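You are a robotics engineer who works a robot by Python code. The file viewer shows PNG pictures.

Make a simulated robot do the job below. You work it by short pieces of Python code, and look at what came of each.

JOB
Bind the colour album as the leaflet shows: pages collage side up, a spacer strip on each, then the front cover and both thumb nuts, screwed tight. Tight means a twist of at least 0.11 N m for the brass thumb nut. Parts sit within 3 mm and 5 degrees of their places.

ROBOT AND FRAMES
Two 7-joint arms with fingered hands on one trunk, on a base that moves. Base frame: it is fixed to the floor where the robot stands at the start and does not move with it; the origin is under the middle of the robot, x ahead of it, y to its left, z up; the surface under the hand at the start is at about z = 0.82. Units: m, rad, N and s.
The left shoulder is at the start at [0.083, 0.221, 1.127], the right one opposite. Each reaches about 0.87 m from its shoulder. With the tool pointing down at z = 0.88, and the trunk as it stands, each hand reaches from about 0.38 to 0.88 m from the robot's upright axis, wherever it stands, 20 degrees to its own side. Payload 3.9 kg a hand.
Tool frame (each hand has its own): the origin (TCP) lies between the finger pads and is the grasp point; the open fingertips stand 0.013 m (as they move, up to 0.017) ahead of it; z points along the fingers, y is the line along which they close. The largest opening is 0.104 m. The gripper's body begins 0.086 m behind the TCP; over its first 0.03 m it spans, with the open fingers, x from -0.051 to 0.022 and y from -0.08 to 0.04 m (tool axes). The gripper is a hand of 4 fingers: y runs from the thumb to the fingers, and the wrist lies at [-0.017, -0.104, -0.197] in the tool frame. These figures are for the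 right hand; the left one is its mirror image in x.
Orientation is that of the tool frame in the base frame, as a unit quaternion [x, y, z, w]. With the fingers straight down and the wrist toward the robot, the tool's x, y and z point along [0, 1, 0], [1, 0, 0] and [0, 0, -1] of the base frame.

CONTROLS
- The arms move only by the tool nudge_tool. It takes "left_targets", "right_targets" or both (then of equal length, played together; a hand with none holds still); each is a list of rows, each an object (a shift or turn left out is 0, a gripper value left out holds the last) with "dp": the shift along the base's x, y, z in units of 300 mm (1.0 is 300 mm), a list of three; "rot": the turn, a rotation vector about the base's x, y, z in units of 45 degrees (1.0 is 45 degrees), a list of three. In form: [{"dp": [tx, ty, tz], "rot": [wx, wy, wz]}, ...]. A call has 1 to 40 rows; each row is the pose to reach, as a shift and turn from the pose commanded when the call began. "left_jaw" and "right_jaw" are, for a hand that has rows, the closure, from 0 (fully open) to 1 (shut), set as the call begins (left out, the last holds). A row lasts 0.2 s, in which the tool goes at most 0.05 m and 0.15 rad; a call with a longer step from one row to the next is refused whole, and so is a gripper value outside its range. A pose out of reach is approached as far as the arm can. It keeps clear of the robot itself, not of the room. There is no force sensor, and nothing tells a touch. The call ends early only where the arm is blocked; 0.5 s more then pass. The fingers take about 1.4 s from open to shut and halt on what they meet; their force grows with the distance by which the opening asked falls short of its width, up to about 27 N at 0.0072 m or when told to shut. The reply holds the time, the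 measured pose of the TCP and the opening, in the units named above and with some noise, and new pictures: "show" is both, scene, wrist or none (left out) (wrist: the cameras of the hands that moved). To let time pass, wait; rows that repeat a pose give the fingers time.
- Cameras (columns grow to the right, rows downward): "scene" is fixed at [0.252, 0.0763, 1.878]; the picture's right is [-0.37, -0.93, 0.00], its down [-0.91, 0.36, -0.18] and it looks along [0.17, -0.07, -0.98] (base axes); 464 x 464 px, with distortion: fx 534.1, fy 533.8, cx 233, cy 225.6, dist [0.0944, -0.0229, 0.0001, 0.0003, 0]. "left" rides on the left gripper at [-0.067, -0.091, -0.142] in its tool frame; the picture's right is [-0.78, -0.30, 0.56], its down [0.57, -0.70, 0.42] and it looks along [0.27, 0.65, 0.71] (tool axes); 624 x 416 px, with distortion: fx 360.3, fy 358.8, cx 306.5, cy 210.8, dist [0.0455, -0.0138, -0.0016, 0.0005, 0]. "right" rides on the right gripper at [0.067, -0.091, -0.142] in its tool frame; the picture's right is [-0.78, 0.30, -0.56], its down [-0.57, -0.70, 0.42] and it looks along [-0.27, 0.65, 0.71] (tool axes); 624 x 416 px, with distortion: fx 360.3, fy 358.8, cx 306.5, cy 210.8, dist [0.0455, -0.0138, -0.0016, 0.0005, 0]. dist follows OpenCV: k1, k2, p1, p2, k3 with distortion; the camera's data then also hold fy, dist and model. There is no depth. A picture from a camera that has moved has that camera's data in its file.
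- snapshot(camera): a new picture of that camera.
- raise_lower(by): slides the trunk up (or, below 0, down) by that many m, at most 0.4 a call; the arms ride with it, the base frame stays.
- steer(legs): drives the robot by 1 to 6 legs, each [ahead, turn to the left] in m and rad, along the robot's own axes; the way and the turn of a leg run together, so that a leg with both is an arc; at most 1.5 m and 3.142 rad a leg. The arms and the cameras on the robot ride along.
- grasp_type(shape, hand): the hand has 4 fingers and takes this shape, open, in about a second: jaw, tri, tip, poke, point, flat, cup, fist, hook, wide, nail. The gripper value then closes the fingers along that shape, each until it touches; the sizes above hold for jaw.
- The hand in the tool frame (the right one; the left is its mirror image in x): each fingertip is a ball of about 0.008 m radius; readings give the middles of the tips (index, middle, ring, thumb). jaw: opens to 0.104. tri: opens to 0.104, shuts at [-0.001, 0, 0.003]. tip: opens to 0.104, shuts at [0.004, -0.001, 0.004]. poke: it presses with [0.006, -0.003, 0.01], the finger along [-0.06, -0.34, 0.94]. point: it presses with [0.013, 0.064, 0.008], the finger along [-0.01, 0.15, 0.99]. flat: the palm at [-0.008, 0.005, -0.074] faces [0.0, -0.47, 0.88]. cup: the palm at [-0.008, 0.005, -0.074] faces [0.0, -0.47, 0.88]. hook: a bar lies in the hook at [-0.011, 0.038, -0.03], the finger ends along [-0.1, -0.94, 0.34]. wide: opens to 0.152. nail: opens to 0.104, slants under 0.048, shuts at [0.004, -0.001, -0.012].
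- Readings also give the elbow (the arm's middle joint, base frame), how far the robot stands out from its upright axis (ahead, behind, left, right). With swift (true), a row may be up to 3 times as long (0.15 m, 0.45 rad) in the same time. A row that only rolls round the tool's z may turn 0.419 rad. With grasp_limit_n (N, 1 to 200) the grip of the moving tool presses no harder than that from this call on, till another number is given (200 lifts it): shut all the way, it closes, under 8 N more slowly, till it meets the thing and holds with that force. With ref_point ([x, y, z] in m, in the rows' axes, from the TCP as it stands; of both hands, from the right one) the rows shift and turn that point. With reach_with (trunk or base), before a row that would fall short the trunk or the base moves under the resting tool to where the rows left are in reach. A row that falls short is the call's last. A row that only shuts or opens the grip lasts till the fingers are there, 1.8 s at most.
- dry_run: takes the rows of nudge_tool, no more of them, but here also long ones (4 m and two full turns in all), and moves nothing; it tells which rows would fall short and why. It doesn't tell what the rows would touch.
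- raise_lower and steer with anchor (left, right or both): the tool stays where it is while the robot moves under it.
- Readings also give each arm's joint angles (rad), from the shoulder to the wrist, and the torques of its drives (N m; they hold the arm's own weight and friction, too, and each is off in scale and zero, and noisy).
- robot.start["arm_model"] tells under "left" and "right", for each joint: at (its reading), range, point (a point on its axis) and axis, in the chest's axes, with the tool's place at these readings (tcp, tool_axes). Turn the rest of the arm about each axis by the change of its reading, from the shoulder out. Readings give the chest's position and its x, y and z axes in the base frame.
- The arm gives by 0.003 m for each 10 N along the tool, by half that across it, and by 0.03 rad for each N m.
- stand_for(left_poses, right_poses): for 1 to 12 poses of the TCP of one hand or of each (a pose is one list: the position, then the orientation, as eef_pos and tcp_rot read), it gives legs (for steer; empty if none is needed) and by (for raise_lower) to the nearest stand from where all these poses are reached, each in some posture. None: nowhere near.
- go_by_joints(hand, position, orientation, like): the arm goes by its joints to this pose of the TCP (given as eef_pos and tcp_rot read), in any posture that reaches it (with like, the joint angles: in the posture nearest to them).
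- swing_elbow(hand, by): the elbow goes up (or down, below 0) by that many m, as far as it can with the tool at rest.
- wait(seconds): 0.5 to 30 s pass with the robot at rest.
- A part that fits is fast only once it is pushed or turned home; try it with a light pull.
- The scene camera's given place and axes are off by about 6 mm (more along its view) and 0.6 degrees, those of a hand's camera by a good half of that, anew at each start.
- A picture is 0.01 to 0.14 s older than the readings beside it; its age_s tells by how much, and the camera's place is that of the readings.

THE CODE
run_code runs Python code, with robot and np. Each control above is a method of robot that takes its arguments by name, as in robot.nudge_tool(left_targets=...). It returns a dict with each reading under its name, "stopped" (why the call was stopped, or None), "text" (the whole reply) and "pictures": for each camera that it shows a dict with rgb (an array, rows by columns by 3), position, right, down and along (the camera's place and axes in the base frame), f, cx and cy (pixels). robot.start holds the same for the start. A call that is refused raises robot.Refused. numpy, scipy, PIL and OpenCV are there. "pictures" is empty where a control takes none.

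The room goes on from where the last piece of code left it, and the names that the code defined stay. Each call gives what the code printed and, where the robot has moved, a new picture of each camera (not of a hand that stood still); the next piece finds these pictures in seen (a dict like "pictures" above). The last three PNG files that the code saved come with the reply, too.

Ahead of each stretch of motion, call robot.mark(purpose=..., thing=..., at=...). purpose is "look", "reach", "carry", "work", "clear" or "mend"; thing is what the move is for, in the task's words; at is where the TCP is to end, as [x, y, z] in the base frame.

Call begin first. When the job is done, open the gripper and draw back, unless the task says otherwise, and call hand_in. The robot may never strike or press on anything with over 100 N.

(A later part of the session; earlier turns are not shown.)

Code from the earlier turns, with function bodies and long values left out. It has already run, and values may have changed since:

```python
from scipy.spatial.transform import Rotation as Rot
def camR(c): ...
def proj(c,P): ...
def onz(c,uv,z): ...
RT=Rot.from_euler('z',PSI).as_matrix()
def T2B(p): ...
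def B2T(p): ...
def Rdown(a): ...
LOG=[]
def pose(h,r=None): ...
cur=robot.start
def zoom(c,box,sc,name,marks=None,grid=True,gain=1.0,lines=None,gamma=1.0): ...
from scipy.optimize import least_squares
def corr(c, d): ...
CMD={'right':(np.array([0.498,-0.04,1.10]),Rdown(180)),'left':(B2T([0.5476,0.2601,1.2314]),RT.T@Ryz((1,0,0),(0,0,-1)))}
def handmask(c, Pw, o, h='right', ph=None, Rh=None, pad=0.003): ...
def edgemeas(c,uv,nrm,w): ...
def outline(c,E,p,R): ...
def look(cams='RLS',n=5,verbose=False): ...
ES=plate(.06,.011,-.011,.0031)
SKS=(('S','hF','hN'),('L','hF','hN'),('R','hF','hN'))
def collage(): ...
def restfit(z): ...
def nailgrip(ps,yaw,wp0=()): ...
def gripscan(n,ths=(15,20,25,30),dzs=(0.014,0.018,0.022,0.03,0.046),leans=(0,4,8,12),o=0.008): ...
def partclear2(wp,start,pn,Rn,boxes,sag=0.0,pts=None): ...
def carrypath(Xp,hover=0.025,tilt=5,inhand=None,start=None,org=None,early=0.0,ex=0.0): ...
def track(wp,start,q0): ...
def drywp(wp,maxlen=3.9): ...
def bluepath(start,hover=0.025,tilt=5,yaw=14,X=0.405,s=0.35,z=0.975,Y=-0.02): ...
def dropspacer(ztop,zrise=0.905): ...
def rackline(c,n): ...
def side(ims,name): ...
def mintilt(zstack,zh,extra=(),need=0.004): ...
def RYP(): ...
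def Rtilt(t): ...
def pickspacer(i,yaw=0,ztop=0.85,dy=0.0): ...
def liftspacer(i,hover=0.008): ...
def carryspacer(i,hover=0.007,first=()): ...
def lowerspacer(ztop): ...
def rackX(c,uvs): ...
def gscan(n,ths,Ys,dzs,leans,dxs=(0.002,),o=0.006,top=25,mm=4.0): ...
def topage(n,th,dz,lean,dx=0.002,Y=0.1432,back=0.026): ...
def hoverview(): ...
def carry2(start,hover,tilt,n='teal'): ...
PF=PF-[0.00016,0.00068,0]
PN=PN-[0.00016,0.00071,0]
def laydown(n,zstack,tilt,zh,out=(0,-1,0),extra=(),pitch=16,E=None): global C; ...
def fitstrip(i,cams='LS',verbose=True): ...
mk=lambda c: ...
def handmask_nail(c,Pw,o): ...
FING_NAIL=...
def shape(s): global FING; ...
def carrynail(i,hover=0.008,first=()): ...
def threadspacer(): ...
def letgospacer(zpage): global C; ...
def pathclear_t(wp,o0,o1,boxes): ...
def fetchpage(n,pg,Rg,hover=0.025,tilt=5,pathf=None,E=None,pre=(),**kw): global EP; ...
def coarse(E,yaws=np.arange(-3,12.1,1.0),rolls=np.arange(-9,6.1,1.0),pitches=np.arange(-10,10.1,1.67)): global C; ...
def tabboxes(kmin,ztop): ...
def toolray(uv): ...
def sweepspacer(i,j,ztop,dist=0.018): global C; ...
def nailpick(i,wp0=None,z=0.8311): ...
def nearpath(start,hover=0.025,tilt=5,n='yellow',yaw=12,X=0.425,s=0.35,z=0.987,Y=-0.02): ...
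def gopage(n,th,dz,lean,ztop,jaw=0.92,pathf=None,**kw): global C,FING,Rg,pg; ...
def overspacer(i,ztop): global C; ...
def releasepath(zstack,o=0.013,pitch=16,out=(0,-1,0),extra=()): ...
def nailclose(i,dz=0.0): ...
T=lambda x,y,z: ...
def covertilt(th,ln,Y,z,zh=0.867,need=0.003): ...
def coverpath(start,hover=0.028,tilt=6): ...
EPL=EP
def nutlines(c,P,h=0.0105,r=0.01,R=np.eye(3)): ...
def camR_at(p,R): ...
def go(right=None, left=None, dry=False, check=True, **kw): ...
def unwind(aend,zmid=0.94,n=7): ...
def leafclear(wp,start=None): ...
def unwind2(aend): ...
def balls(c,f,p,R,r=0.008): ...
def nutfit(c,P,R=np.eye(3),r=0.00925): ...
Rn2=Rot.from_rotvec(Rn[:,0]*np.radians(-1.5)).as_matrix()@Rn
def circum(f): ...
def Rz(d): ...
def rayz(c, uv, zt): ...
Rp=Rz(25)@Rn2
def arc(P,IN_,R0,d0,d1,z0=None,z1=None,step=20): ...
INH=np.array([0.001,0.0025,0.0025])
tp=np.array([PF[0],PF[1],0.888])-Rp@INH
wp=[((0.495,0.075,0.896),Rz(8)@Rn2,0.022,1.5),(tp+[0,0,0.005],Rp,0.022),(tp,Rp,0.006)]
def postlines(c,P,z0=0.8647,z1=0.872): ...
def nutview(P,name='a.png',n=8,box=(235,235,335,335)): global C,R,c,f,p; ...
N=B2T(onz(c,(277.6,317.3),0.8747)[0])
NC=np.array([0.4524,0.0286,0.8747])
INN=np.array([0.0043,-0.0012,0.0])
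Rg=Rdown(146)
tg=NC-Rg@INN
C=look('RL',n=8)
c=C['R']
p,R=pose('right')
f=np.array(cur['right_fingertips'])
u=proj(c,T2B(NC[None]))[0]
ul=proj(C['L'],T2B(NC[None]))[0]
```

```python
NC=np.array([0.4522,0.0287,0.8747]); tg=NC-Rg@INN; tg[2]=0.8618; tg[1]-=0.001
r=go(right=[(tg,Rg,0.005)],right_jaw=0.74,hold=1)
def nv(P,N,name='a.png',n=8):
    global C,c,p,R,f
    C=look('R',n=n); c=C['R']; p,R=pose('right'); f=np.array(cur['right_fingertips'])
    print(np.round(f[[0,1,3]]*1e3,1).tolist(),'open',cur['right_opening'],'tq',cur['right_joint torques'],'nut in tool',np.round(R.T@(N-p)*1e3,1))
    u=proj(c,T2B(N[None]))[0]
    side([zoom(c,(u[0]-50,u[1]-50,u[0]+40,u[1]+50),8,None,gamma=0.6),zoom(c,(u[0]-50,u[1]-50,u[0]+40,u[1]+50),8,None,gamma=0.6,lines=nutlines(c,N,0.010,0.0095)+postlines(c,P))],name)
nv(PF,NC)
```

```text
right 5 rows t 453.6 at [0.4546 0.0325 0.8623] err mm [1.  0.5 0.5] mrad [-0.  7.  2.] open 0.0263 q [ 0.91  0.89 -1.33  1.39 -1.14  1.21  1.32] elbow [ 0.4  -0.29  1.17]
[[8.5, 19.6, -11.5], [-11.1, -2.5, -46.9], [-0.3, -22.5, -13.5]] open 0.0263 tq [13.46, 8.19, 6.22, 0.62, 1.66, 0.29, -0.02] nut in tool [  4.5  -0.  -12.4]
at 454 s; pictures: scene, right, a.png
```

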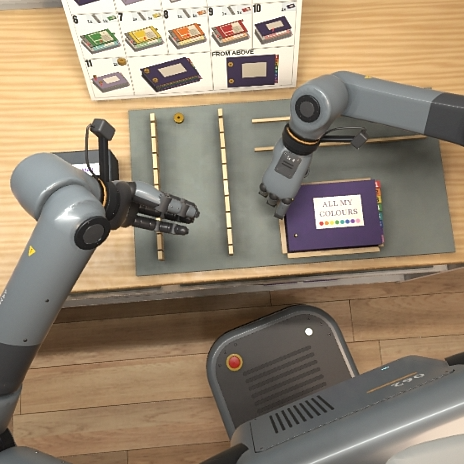

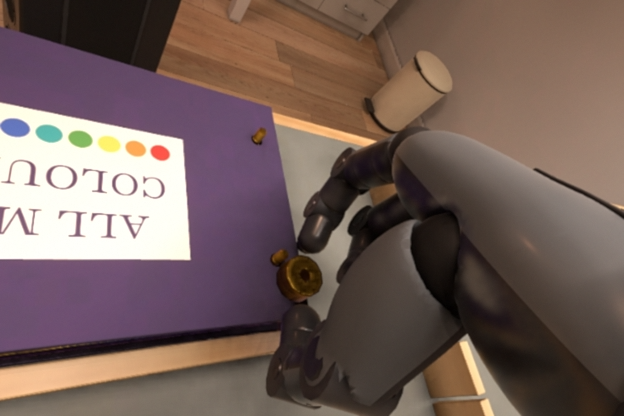

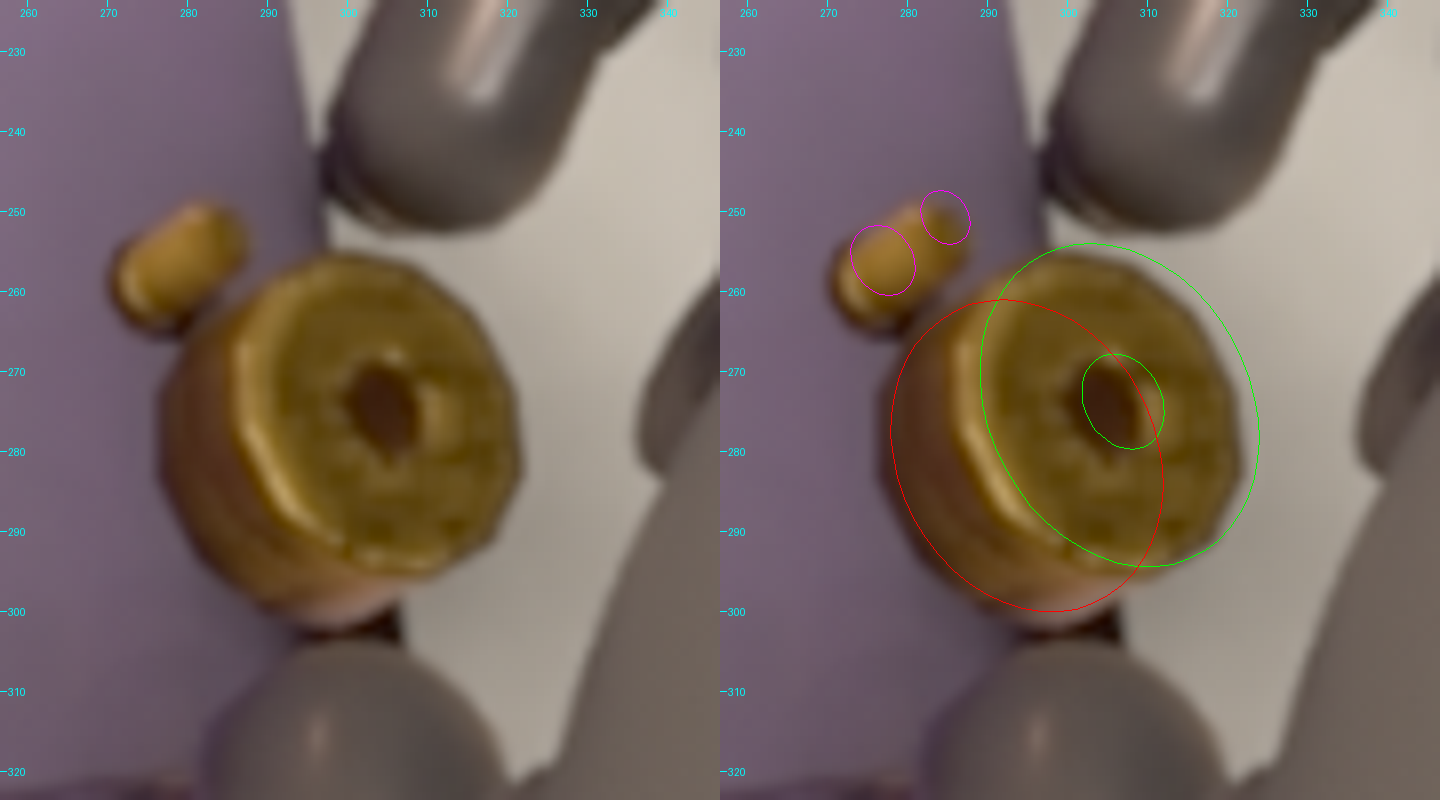

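```python
Rg=Rdown(153); Rg=Rot.from_rotvec(Rg[:,0]*np.radians(-1.2)).as_matrix()@Rg
print('thumb-index height',(Rg@np.array([0,-0.0225,-0.0131]))[2]-(Rg@np.array([0.0085,0.0196,-0.0117]))[2])
INN=np.array([0.0043,-0.001,-0.0145]); tg=NC-Rg@INN; tg[2]=0.8594; tg[:2]-=[0.0005,0.0005]
r=go(right=[(tg+[0,0,0.002],Rg,0.01),(tg,Rg,0.003)],hold=1)
nv(PF,NC)
```

```text
thumb-index height 0.0005180170797754562
right 6 rows t 455.1 at [0.4516 0.034  0.8601] err mm [-0.9  1.4  0.7] mrad [-1. -1. -2.] open 0.0263 q [ 0.93  0.86 -1.34  1.35 -1.14  1.28  1.22] elbow [ 0.4  -0.28  1.17]
[[8.5, 19.6, -11.5], [-11.1, -2.5, -46.9], [0.2, -22.7, -12.5]] open 0.0263 tq [13.46, 8.61, 6.12, 0.55, 1.62, 0.38, -0.02] nut in tool [  4.5  -2.7 -14.7]
at 455 s; pictures: scene, right, a.png
```

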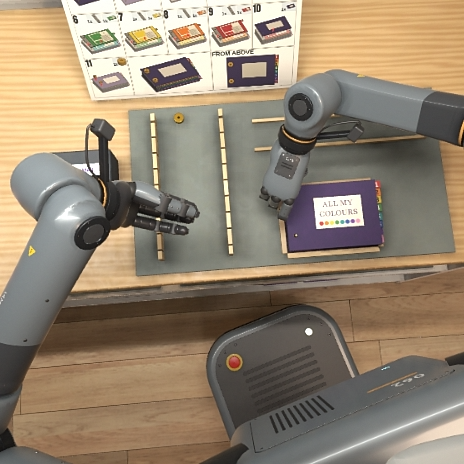

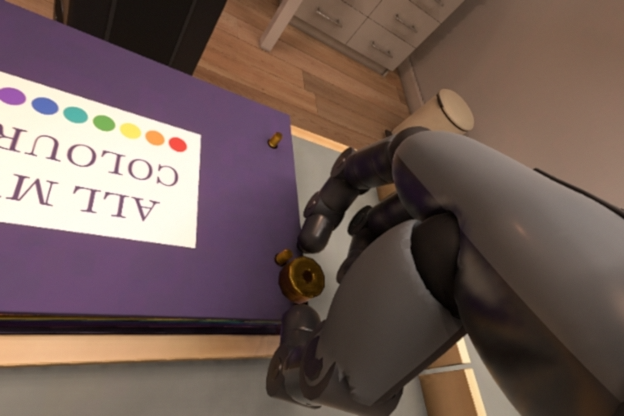

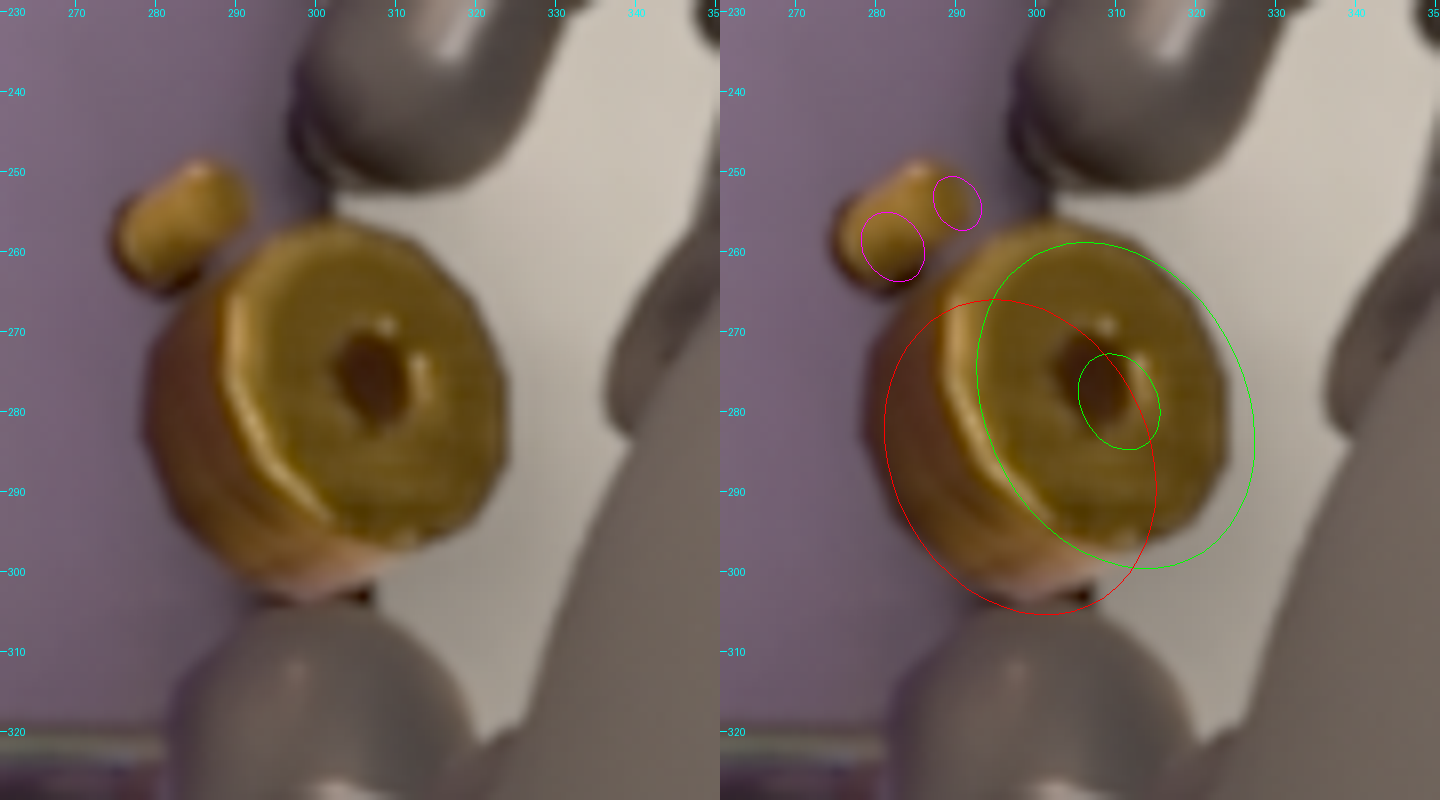

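```python
c_open=c
r=go(right=[(CMD['right'][0]+[0,0,-0.0004],None,0.02)],right_jaw=1.0,grasp_limit_n=5,hold=2)
nv(PF,NC)
```

```text
right 4 rows t 456.9 at [0.4517 0.0341 0.8601] err mm [-0.8  1.5  1.1] mrad [-2.  1. -2.] open 0.0119 q [ 0.93  0.86 -1.34  1.35 -1.14  1.28  1.22] elbow [ 0.4  -0.28  1.17]
[[7.4, 11.8, -10.9], [-11.2, -3.1, -53.9], [-0.2, -18.2, -12.3]] open 0.0119 tq [14.14, 7.96, 6.22, 0.45, 1.67, 0.47, 0.0] nut in tool [  4.6  -2.6 -14.6]
at 457 s; pictures: scene, right, a.png
```

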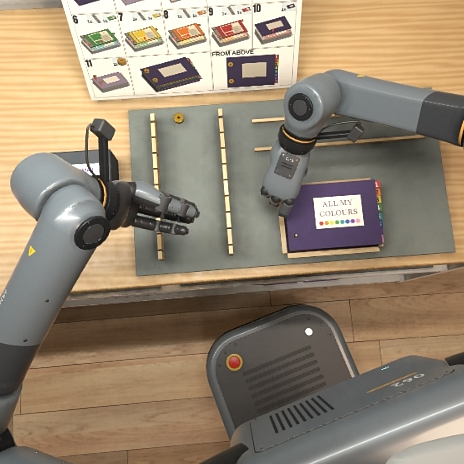

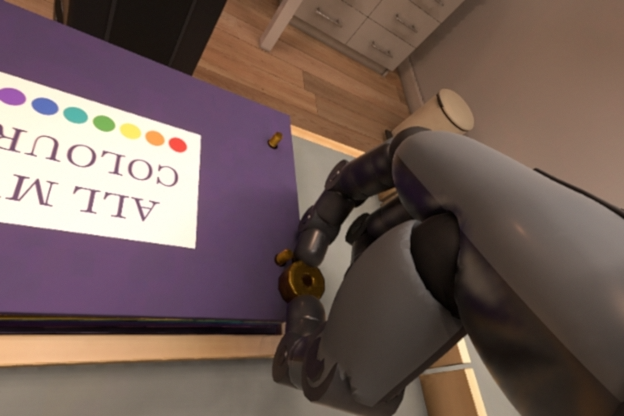

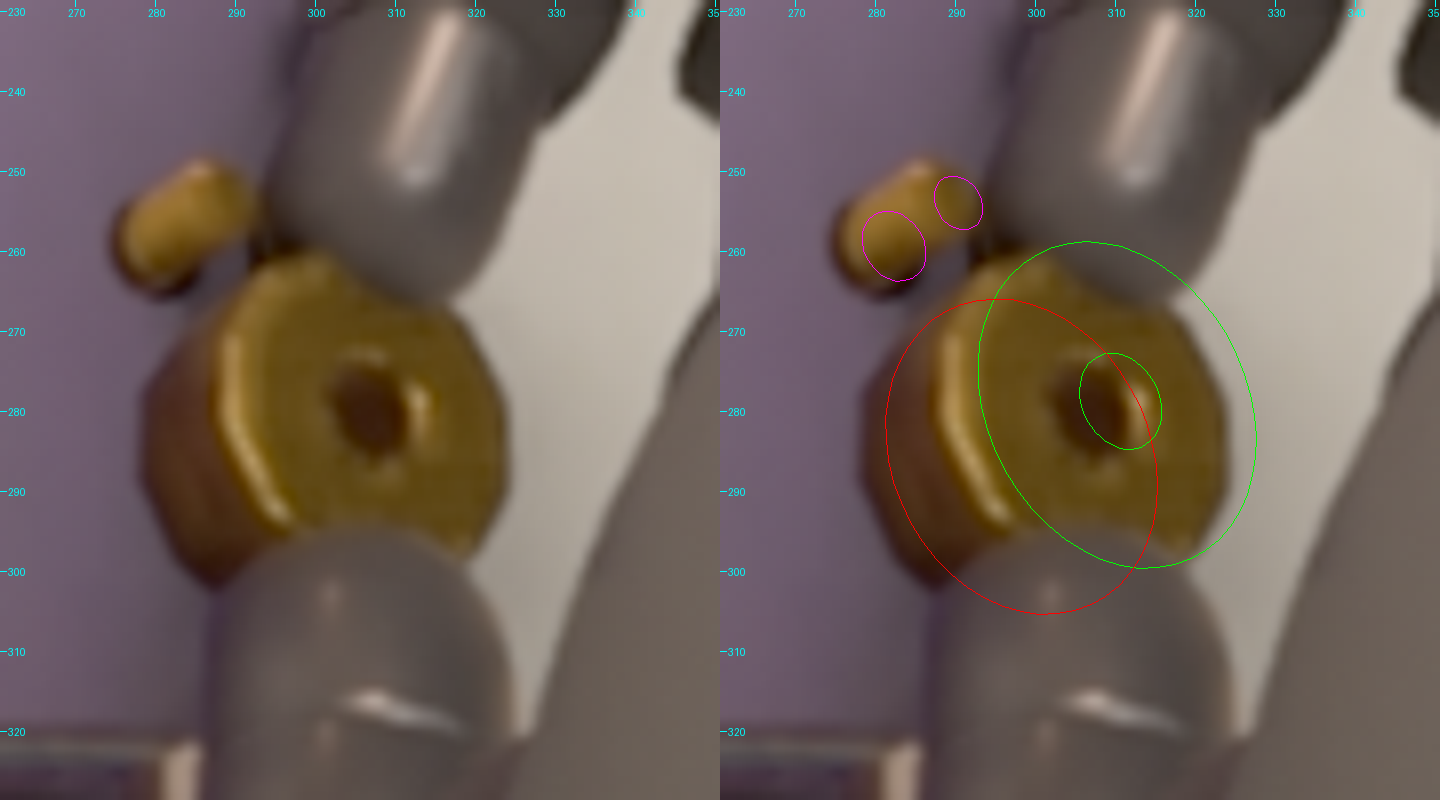

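```python
print({k:(np.round(v[0].min(0),4),np.round(v[0].max(0),4)) for k,v in EPL.items()}); print(SKS)
```

```text
{'L': (array([-0.058,  0.014,  0.   ]), array([0.058, 0.014, 0.   ])), 'F': (array([ 0.063, -0.155,  0.   ]), array([0.063, 0.007, 0.   ])), 'N': (array([-0.063, -0.155,  0.   ]), array([-0.063,  0.007,  0.   ])), 'R': (array([-0.058, -0.162,  0.   ]), array([ 0.058, -0.162,  0.   ])), 'hF': (array([ 0.0321, -0.0029,  0.    ]), array([0.0379, 0.0029, 0.    ])), 'hN': (array([-0.0379, -0.0029,  0.    ]), array([-0.0321,  0.0029,  0.    ])), 'lL': (array([-0.023 , -0.0406,  0.0002]), array([ 0.0328, -0.0406,  0.0002])), 'lR': (array([-0.023 , -0.1325,  0.0002]), array([ 0.0328, -0.1325,  0.0002])), 'lF': (array([ 0.0352, -0.1288,  0.0002]), array([ 0.0352, -0.0443,  0.0002])), 'lN': (array([-0.0255, -0.1288,  0.0002]), array([-0.0255, -0.0443,  0.0002]))}
(('S', 'hF', 'hN'), ('L', 'hF', 'hN'), ('R', 'hF', 'hN'))
at 457 s; pictures: none, as the robot has not moved
```

```python
PC=np.array([0.406,0.0207,0.8647]); RC=Rz(-0.16)
_k=[k for k in EPL if k not in('hF','hN')]
CE=(np.vstack([PC+EPL[k][0]@RC.T for k in _k]),np.vstack([EPL[k][1]@RC.T for k in _k]),np.concatenate([[k]*len(EPL[k][0]) for k in _k]))
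def regR(c,verbose=True,extra=None):
    Pw,T_,lab=CE;x=np.zeros(6)
    for w in (4,2.5,1.5):
        c2=corr(c,x);uv=proj(c2,T2B(Pw));t=proj(c2,T2B(Pw+1e-4*T_))-uv;t/=np.linalg.norm(t,axis=1)[:,None];nr=np.c_[t[:,1],-t[:,0]]
        off,ok,b=edgemeas(c2,uv,nr,w);ok&=(b>7)&~handmask(c2,Pw,0.005);ok&=(T2B(Pw)-c2['position'])@c2['along']>0.05;q=uv+nr*off[:,None]
        sg=np.where(np.char.startswith(lab,'l'),0.25,0.7)[ok]*max(1,w/1.5)
        def res(x):
            e=((proj(corr(c,x),T2B(Pw[ok]))-q[ok])*nr[ok]).sum(1)/sg
            return np.r_[np.sign(e)*np.sqrt(np.log1p(e*e)+1e-18),x/np.array([.001]*3+[.002]*3)*1.5]
        x=least_squares(res,x,x_scale=1e-3).x
    out=corr(c,x);e=((proj(out,T2B(Pw[ok]))-q[ok])*nr[ok]).sum(1);l=lab[ok]
    if verbose: print('  reg',np.round(x*1e3,1),' '.join('%s:%d %.2f'%(n,(l==n).sum(),np.median(e[l==n])) for n in _k if (l==n).sum()>1))
    return out
cr=regR(c); cro=regR(c_open)
ims=[]
for cc in (cro,cr):
    for P in (PF,PN):
        u=proj(cc,T2B(np.array([[P[0],P[1],0.868]])))[0]; ims.append(zoom(cc,(u[0]-16,u[1]-16,u[0]+16,u[1]+16),11,None,gamma=0.6,lines=postlines(cc,P)))
side(ims,'a.png')
zoom(cr,(0,100,340,340),4,'b.png',gamma=0.7,lines=outline(cr,EPL,PC,RC))
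```

```text
reg [ 1.2  0.5 -0.7  0.3  0.6 -0.1] L:17 0.06 F:17 -0.21 N:23 -0.11 lL:16 0.00 lF:11 0.12 lN:13 0.07
  reg [ 1.1  0.6 -0.7 -0.3  1.   0.5] L:17 0.12 F:17 -0.15 N:23 -0.16 lL:16 0.00 lF:11 0.07 lN:13 0.05
at 457 s; pictures: a.png, b.png
```

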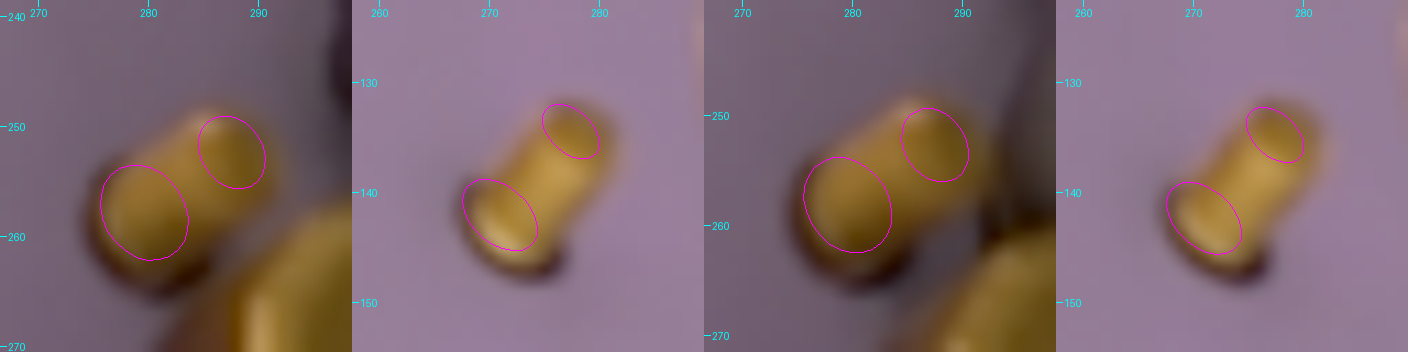

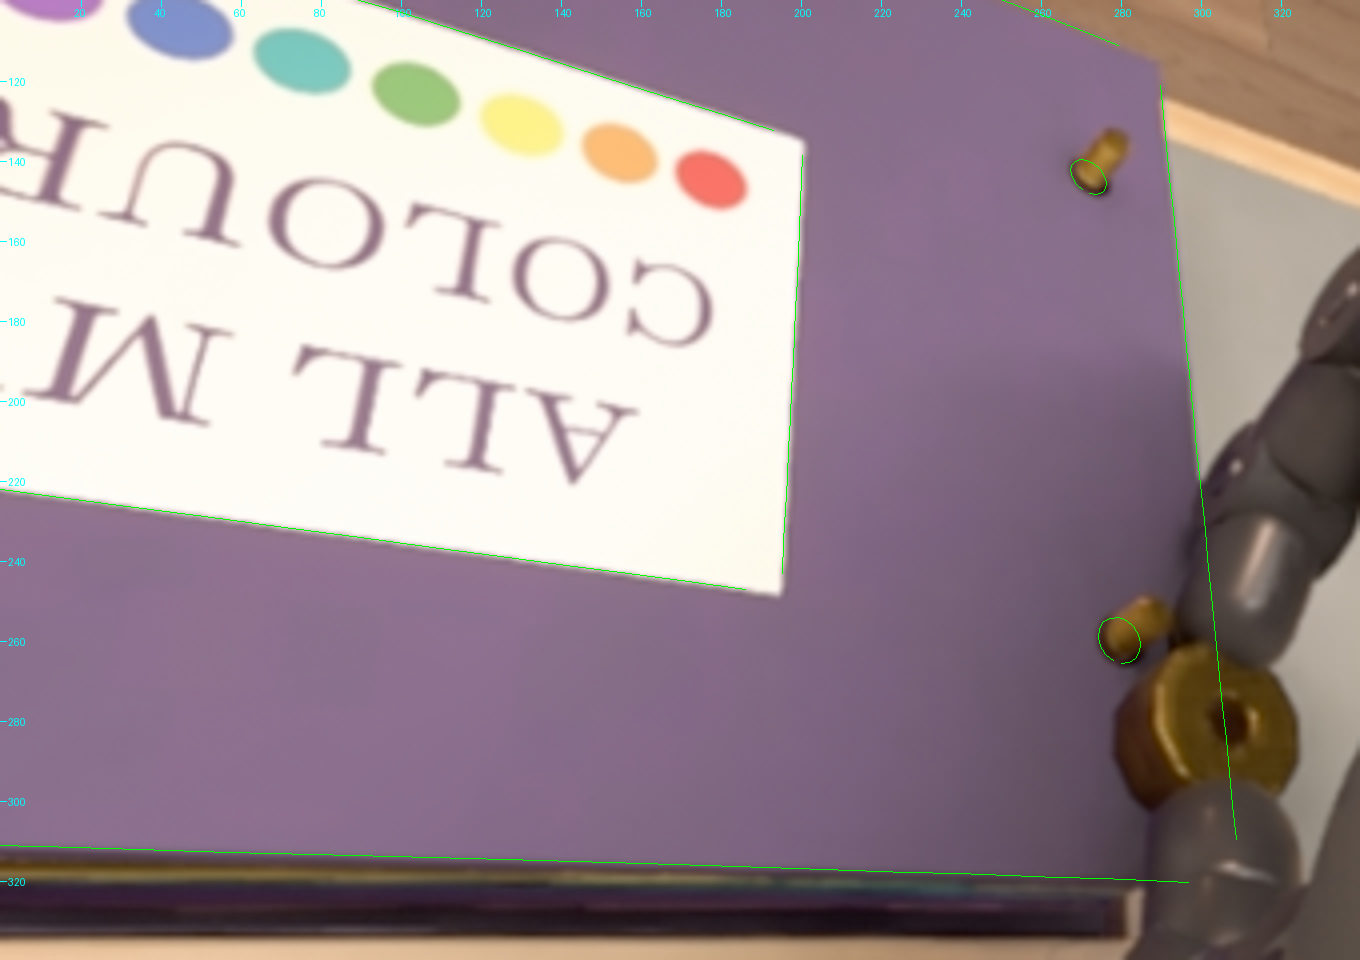

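```python
from scipy.spatial import ConvexHull
def nutverts(x):
    # x: top centre (3), tilt (2), yaw, corner radius, height
    Rr=Rot.from_rotvec([x[3],x[4],0]).as_matrix();a=x[5]+np.arange(12)*np.pi/6;ring=np.c_[np.cos(a),np.sin(a),0*a]*x[6]
    return x[:3]+np.vstack([ring,ring-[0,0,x[7]]])@Rr.T
def fingermask(c,uv,f,p,R,r=0.0085):
    m=np.zeros(len(uv),bool)
    for x in f:
        P=T2B(p+R@x);u=proj(c,P[None])[0];m|=np.linalg.norm(uv-u,axis=1)<r*360/((P-c['position'])@c['along'])
    return m
def fitnut(c,x0,sig,f=None,p=None,R=None,ws=(3,2,1.3),yaws=(0,0.13,0.26,0.39),hole=None,excl=None):
    best=None
    for y0 in yaws:
        x=np.array(x0,float);x[5]+=y0;xs=x.copy()
        for w in ws:
            V=nutverts(x);U=proj(c,T2B(V));H=ConvexHull(U).vertices
            A=np.repeat(H,4);B=np.repeat(np.roll(H,-1),4);s=np.tile([.15,.38,.62,.85],len(H))[:,None]
            uv=U[A]*(1-s)+U[B]*s;t=U[B]-U[A];ln=np.linalg.norm(t,axis=1);t/=ln[:,None];nr=np.c_[t[:,1],-t[:,0]]
            off,ok,b=edgemeas(c,uv,nr,w);ok&=b>4
            if f is not None: ok&=~fingermask(c,uv,f,p,R)
            if excl is not None: ok&=~excl(uv)
            q=uv+nr*off[:,None];wt=np.sqrt(np.minimum(ln/8,1))[ok]
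            def res(x,raw=False):
                U=proj(c,T2B(nutverts(x)));d=U[B]-U[A];d/=np.linalg.norm(d,axis=1)[:,None]
                e=((U[A]-q)*np.c_[d[:,1],-d[:,0]]).sum(1)[ok]
                if raw: return e
                e=e*wt/0.25;ex=(x-xs)/sig
                if hole is not None: ex=np.r_[ex,(proj(c,T2B(x[None,:3]))[0]-hole)/0.25]
                return np.r_[np.sign(e)*np.sqrt(np.log1p(e*e)+1e-18),ex]
            x=least_squares(res,x,x_scale=np.minimum(sig,[1e-3]*3+[.02]*3+[1e-3]*2)).x
        e=res(x,True);sc=np.mean(np.log1p((e/0.25)**2))
        if best is None or sc<best[0]: best=(sc,x,ok.sum(),np.std(e),q[ok])
    sc,x,n,sd,q=best;print('  nut top',np.round(x[:3],4),'tilt',np.round(np.degrees(x[3:5]),1),'yaw',round(np.degrees(x[5])%30,1),'r,h',np.round(x[6:]*1e3,2),'n',n,'sd',round(sd,2),'px',np.round(proj(c,T2B(x[None,:3]))[0],1))
    return x,q
def drawnut(c,x,q=None,P=None,sc=9):
    U=proj(c,T2B(nutverts(x)));u=U[:12].mean(0);L=[U[list(range(12))+[0]],(U[list(range(12,24))+[12]],(255,0,0))]
    return zoom(c,(u[0]-42,u[1]-36,u[0]+30,u[1]+38),sc,None,gamma=0.6,lines=L+(postlines(c,P) if P is not None else []),marks=[(u[0],u[1])]+([(a,b,(0,200,255)) for a,b in q] if q is not None else []))
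f_open=np.array([[0.0085,0.0196,-0.0115],[0.0002,-0.0227,-0.0125]])
N0=B2T(onz(cro,(307.3,276),0.8747)[0])
xo,qo=fitnut(cro,np.r_[N0,0,0,0,0.0097,0.010],np.array([.003,.003,1e-5,1e-4,1e-4,1,.002,.002]),f_open,p,R)
N0=B2T(onz(cr,(307.2,280.3),0.8747)[0])
xc,qc=fitnut(cr,np.r_[N0,0,0,0,xo[6],xo[7]],np.array([.003,.003,1e-5,.05,.05,1,1e-5,1e-5]),f[[0,3]],p,R)
side([drawnut(cro,xo,qo,PF),drawnut(cr,xc,qc,PF)],'a.png')
print('post far',B2T(onz(cr,(287.8,253.7),0.872)[0]),B2T(onz(cr,(279.9,258.7),0.8647)[0]))
print('post near',B2T(onz(cr,(278.3,135.2),0.872)[0]),B2T(onz(cr,(271.8,143.0),0.8647)[0]))
```

```text
nut top [0.4518 0.0285 0.8747] tilt [-0.  0.] yaw 6.3 r,h [9.93 9.81] n 51 sd 0.27 px [307.3 276. ]
  nut top [0.4536 0.0281 0.8747] tilt [ 1.  -1.1] yaw 7.6 r,h [9.93 9.81] n 31 sd 0.21 px [307.  280.2]
post far [0.4407 0.0208 0.872 ] [0.4405 0.0208 0.8647]
post near [0.3702 0.0209 0.872 ] [0.3704 0.0208 0.8647]
at 457 s; pictures: a.png
```

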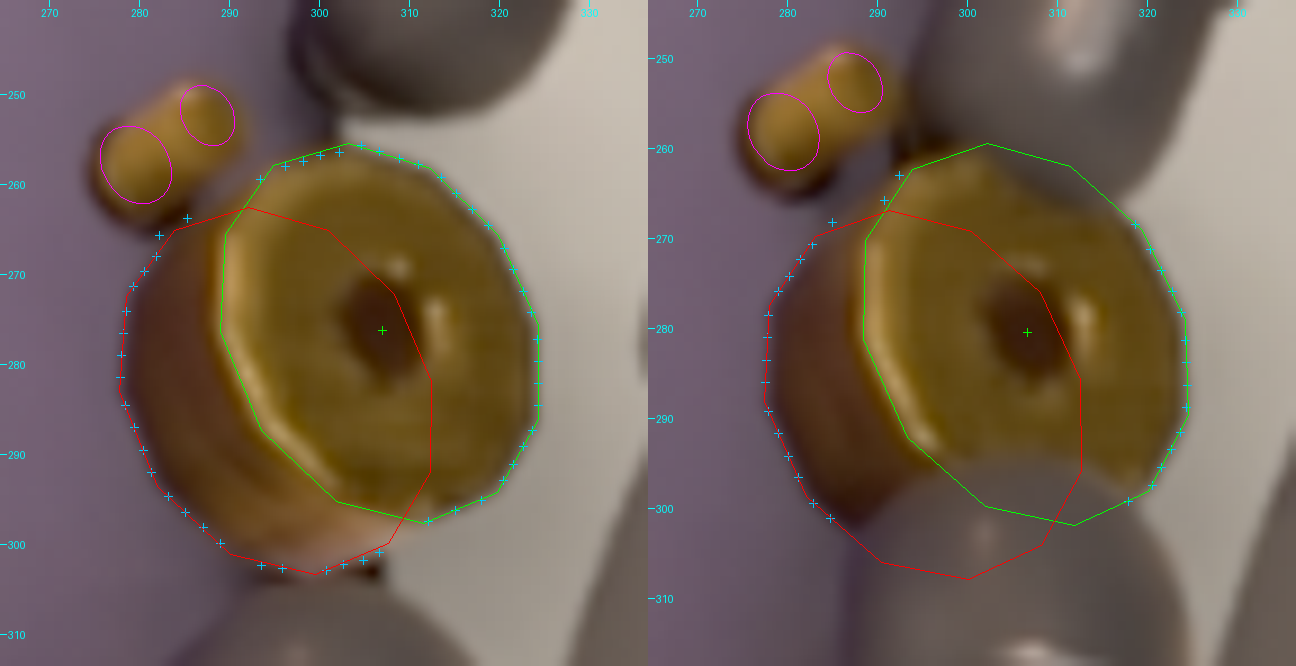

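```python
PF2=np.array([0.4406,0.0208]);PN2=np.array([0.3703,0.0208]);NR,NH=xo[6],xo[7]
def camT(c): return B2T(c['position']),RT.T@camR(c).T
def keepnut(c,x):
    global NIN
    o,Rc=camT(c);NIN=(Rc.T@(x[:3]-o),Rc.T@Rot.from_rotvec([x[3],x[4],0]).as_matrix()@Rz(np.degrees(x[5])))
def prednut(c):
    o,Rc=camT(c);P=o+Rc@NIN[0];Rr=Rc@NIN[1];n=Rr[:,2];rv=np.cross([0,0,1.],n);R2=Rot.from_rotvec(-rv).as_matrix()@Rr
    return np.r_[P,rv[:2],np.arctan2(R2[1,0],R2[0,0]),NR,NH]
keepnut(cr,xc)
def seenut(P,sz=0.0006,name='a.png',ws=(3,2,1.3),x0=None,yaws=(0,),st_=0.05):
    global C,c,p,R,f,cr,xn
    C=look('R',n=8); c=C['R']; p,R=pose('right'); f=np.array(cur['right_fingertips']); cr=regR(c)
    print('  tips',np.round(f[[0,1,3]]*1e3,1).tolist(),'open',cur['right_opening'],'tq',cur['right_joint torques'])
    xp=prednut(cr) if x0 is None else x0; print('  pred',np.round(xp[:3],4),np.round(np.degrees(xp[3:6]),1),np.round(proj(cr,T2B(xp[None,:3]))[0],1))
    xn,q=fitnut(cr,xp,np.array([.002,.002,sz,st_,st_,0.3,1e-5,1e-5]),f[[0,3]] if cur['right_shape']=='nail' else f[[0,1,3]],p,R,yaws=yaws,ws=ws)
    b=nutverts(xn)[12:].mean(0); print('  bottom centre minus post tip mm',np.round((b-[P[0],P[1],0.872])*1e3,1))
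    u=proj(cr,T2B(xn[None,:3]))[0]
    side([zoom(cr,(u[0]-42,u[1]-36,u[0]+30,u[1]+38),9,None,gamma=0.6),drawnut(cr,xn,q,P)],name); return b
p0=CMD['right'][0].copy(); d=np.r_[PF2-xc[:2],0]
robot.mark(purpose='carry',thing='first thumb nut onto the far post',at=[float(x) for x in T2B(p0+d+[0,0,0.002])])
r=go(right=[(p0+[0,0,0.012],None,0.008),(p0+d+[0,0,0.0115],None,0.008)])
b=seenut(PF2)
```

```text
right 5 rows t 458.2 at [0.4395 0.0268 0.8706] err mm [-0.   1.5  0.1] mrad [-1. -1. -2.] open 0.0117 q [ 0.92  0.91 -1.33  1.44 -1.15  1.27  1.26] elbow [ 0.4  -0.3   1.18]
  reg [ 0.6  0.9 -1.6  0.3 -0.4 -0.4] L:13 0.00 F:17 -0.28 N:25 -0.13 lL:16 -0.01 lF:11 0.20 lN:14 0.11
  tips [[7.4, 11.8, -10.9], [-11.0, -2.8, -55.0], [-0.2, -18.2, -12.3]] open 0.0117 tq [13.46, 8.03, 5.85, 0.11, 1.71, 0.39, -0.03]
  pred [0.4407 0.0211 0.8864] [ 1.  -1.1  7.6] [307.  280.2]
  nut top [0.4409 0.0209 0.8862] tilt [ 3.5 -0. ] yaw 10.1 r,h [9.93 9.81] n 30 sd 0.29 px [306.4 280.8]
  bottom centre minus post tip mm [0.3 0.7 4.4]
at 458 s; pictures: scene, right, a.png
```

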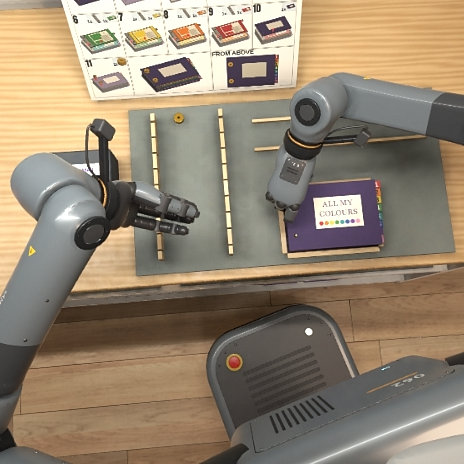

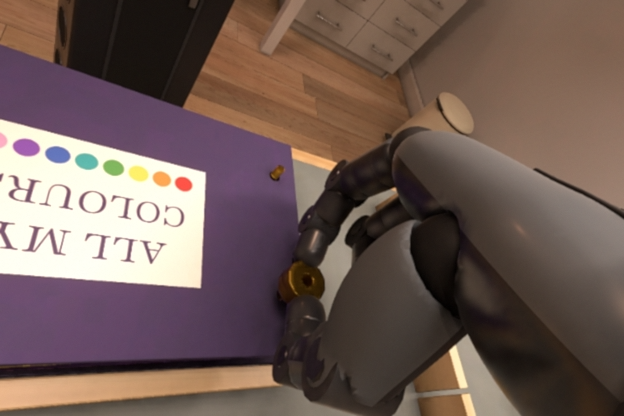

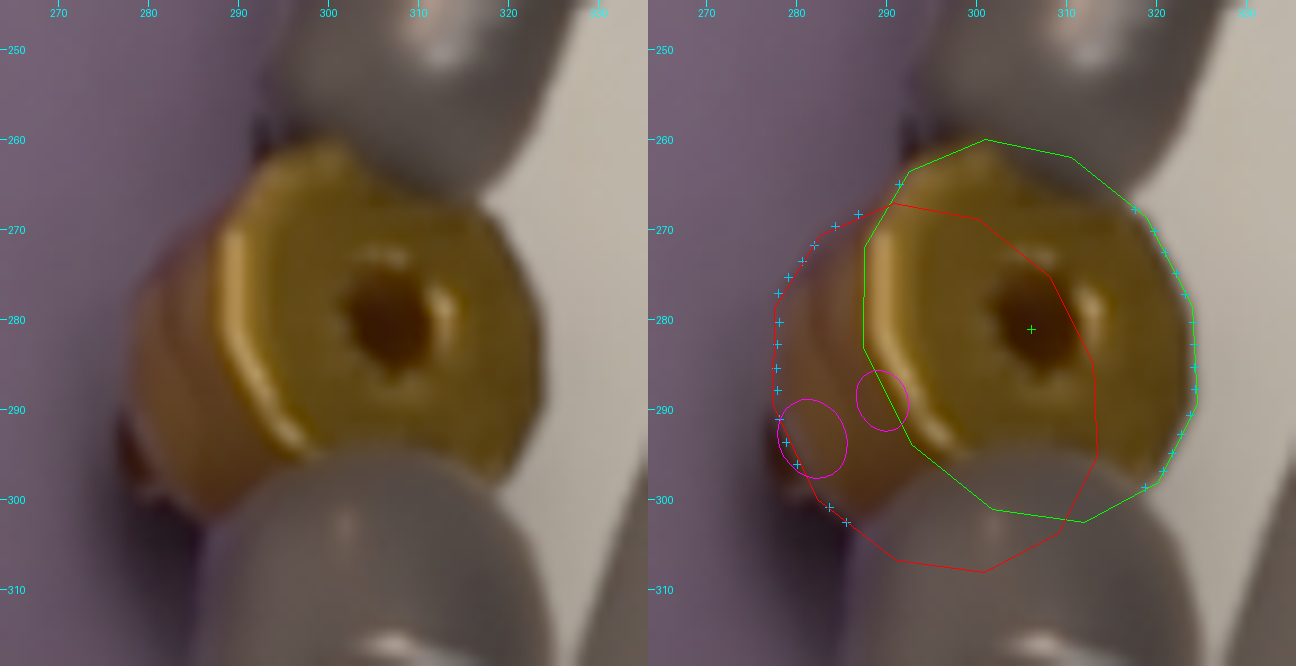

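```python
p0=CMD['right'][0].copy()
r=go(right=[(p0+[-0.0003,-0.0005,-0.0085],None,0.0025)])
b=seenut(PF2)
```

```text
right 5 rows t 459.4 at [0.4392 0.0259 0.8641] err mm [-0.1  1.1  2.1] mrad [-1.  2. -2.] open 0.0117 q [ 0.91  0.9  -1.34  1.42 -1.15  1.26  1.25] elbow [ 0.4  -0.29  1.18]
  reg [ 1.1  1.2 -1.2  0.2  0.  -0. ] L:11 -0.09 F:16 -0.42 N:25 -0.00 lL:16 -0.01 lF:11 0.13 lN:14 0.09
  tips [[8.3, 10.6, -12.5], [-11.0, -2.8, -55.0], [-0.2, -18.2, -12.3]] open 0.0117 tq [12.72, 7.42, 5.31, 0.09, 1.33, 0.28, -0.1]
  pred [0.4403 0.0208 0.8788] [ 1.1 -1.1  7.7] [307.  280.2]
  nut top [0.4406 0.0207 0.879 ] tilt [ 0.5 -0.5] yaw 7.5 r,h [9.93 9.81] n 25 sd 0.16 px [307.1 280.8]
  bottom centre minus post tip mm [ 0.1 -0.  -2.8]
at 459 s; pictures: scene, right, a.png
```

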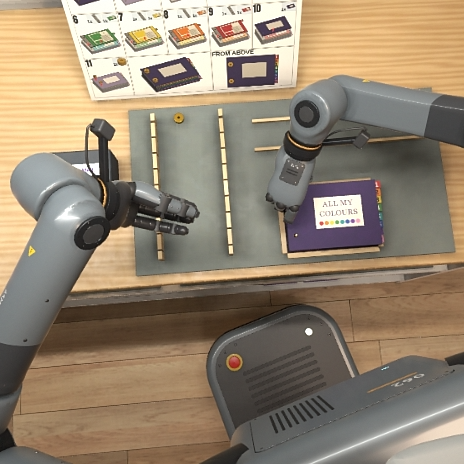

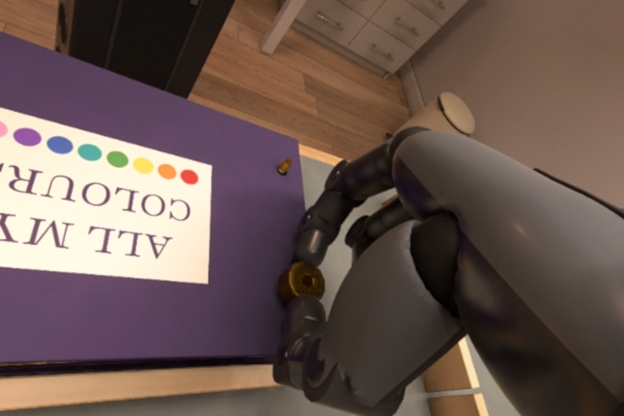

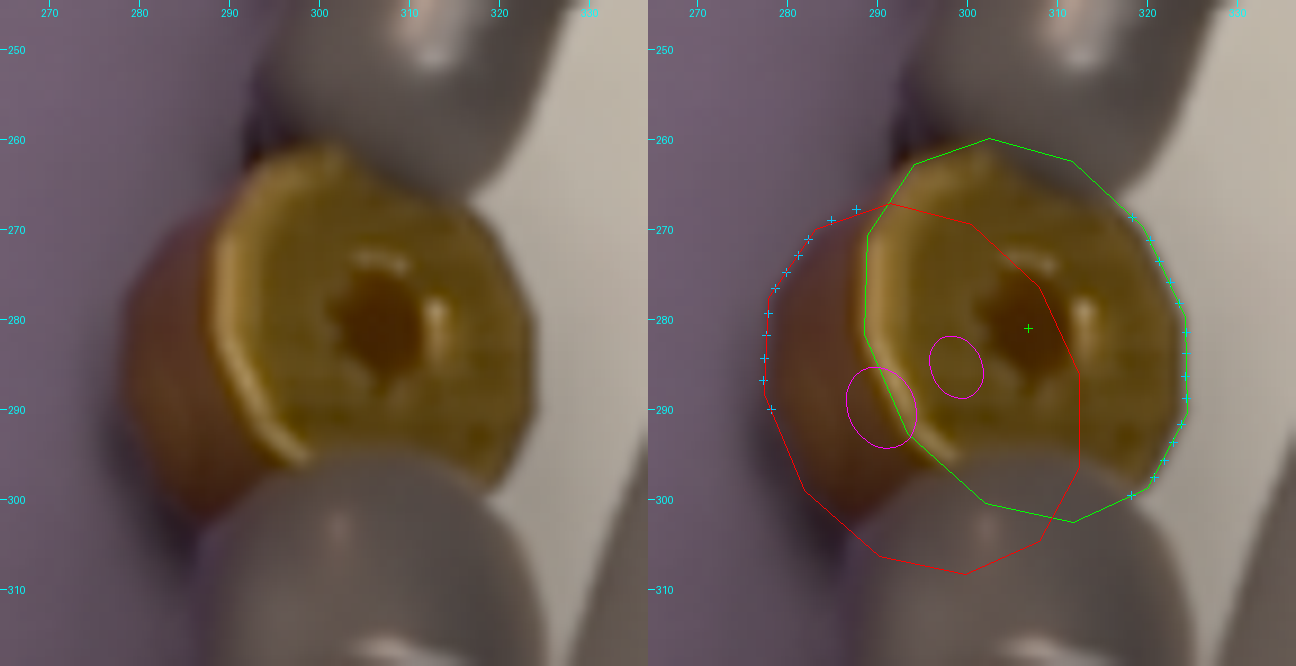

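```python
p0=CMD['right'][0].copy()
r=go(right=[(p0+[0,0,-0.003],None,0.002)],hold=1)
b=seenut(PF2,sz=0.001)
```

```text
right 4 rows t 460.3 at [0.4381 0.0262 0.8632] err mm [-1.1  1.4  4.2] mrad [ 1.  0. -2.] open 0.0125 q [ 0.91  0.9  -1.34  1.42 -1.15  1.26  1.24] elbow [ 0.4  -0.29  1.17]
  reg [-0.2 -0.2 -2.   1.4 -0.8 -0. ] L:11 -0.07 F:16 -0.36 N:25 -0.01 lL:16 0.02 lF:11 0.16 lN:14 0.07
  tips [[8.3, 10.6, -12.5], [-11.0, -2.8, -55.0], [-0.2, -18.2, -12.3]] open 0.0125 tq [11.66, 7.05, 4.52, 0.34, 0.65, -0.08, -0.07]
  pred [0.44   0.021  0.8779] [ 1.1 -1.1  7.7] [307.  280.2]
  nut top [0.4405 0.0208 0.8788] tilt [ 0.6 -0.5] yaw 7.2 r,h [9.93 9.81] n 27 sd 0.18 px [308.  280.5]
  bottom centre minus post tip mm [-0.   0.1 -3. ]
at 460 s; pictures: scene, a.png
```

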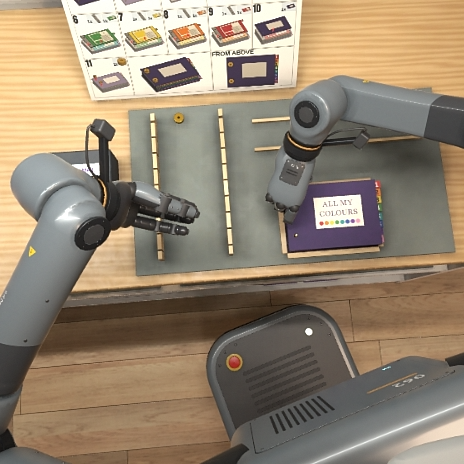

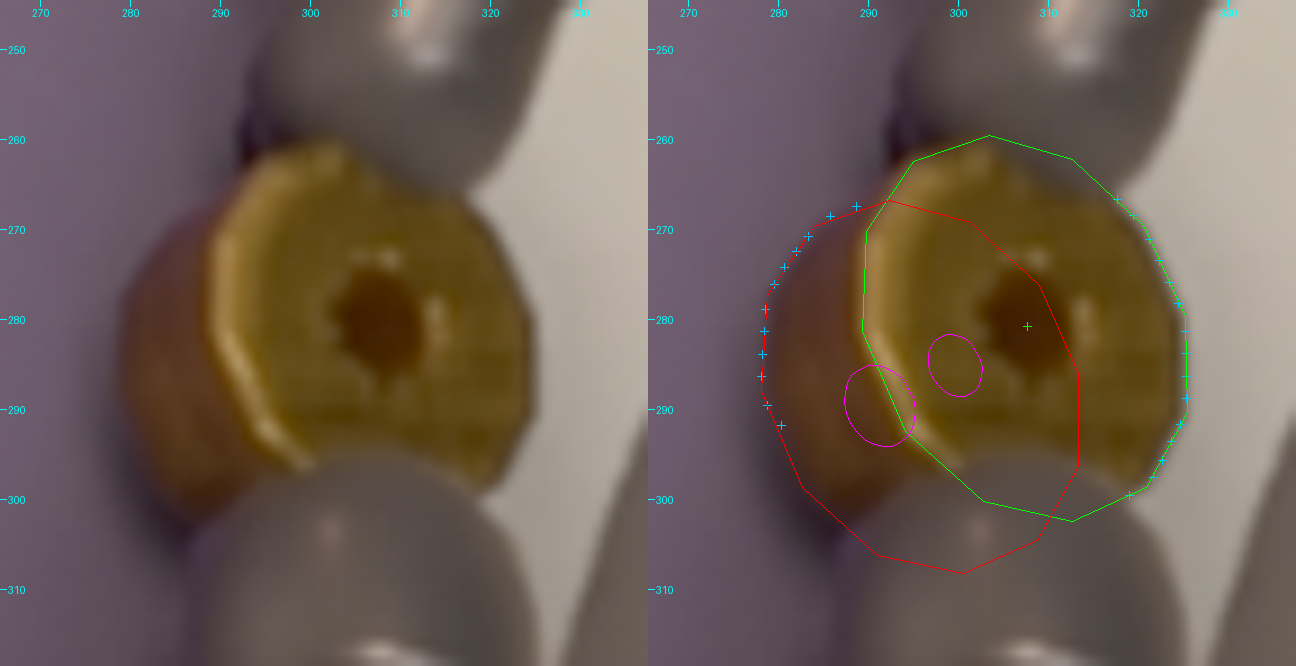

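```python
IT=R.T@(xn[:3]-(B2T(cr['position'])-B2T(c['position']))-p); print('nut top in tool',IT)
AX=CMD['right'][0]+CMD['right'][1]@IT; print('axis as commanded',AX)
def azim(R): return np.degrees(np.arctan2(R[1,1],R[0,1]))
def stroke(P,IT,deg,z0,z1,ramp=25,v=0.03,**kw):
    # turn the hand about the upright through P; the axis blends from where it is to P over the first 'ramp' degrees
    p0,R0=CMD['right'];A0=p0+R0@IT;n=max(1,int(np.ceil(abs(deg)/12)));wp=[]
    for k in range(1,n+1):
        d=deg*k/n;Rk=Rz(d)@R0;s=min(1,abs(d)/ramp);A=A0*(1-s)+s*np.array([P[0],P[1],z0+(z1-z0)*k/n]);wp.append((A-Rk@IT,Rk,v))
    return wp
PFk=np.array([0.4403,0.0200])
wp=stroke(PFk,IT,-90,0.8765,0.8757)
print(drywp(stroke(PFk,IT,-183,0.8765,0.875)))
robot.mark(purpose='work',thing='first thumb nut: screw it down clockwise',at=[float(x) for x in T2B(wp[-1][0])])
r=go(right=wp,grasp_limit_n=9)
b=seenut(PF2,sz=0.0015)
```

```text
nut top in tool [ 0.003  -0.003  -0.0143]
axis as commanded [0.4409 0.0206 0.8732]
(25, 'every row is in reach\nright fingertips at the last pose, as now bent (base frame): [[0.44, -0.116, 0.874], [0.416, -0.118, 0.916], [0.4, -0.128, 0.923], [0.414, -0.1, 0.874]]')
right 13 rows t 463.8 at [0.4437 0.0231 0.8627] err mm [-0.8  1.5  1.2] mrad [ 2. -8.  2.] open 0.0121 q [ 0.14  0.94 -0.57  1.97 -2.21  0.83  3.  ] elbow [ 0.26 -0.39  1.09]
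  reg [ 0.5  0.9 -1.5 -2.3  0.9  2.2] L:22 0.06 N:9 -0.03 lL:15 -0.14 lF:2 0.33
  tips [[8.3, 10.6, -12.5], [-11.1, -1.7, -57.5], [0.9, -18.2, -12.2]] open 0.0121 tq [7.56, 7.92, 5.07, 3.43, 1.23, -0.97, 0.03]
  pred [0.4387 0.022  0.877 ] [ -1.   -1.4 -82.3] [307.  280.2]
  nut top [0.4394 0.0238 0.8766] tilt [-2.9 -2.9] yaw 15.0 r,h [9.93 9.81] n 6 sd 0.41 px [307.4 276.7]
  bottom centre minus post tip mm [-0.7  2.5 -5.2]
at 464 s; pictures: scene, right, a.png
```

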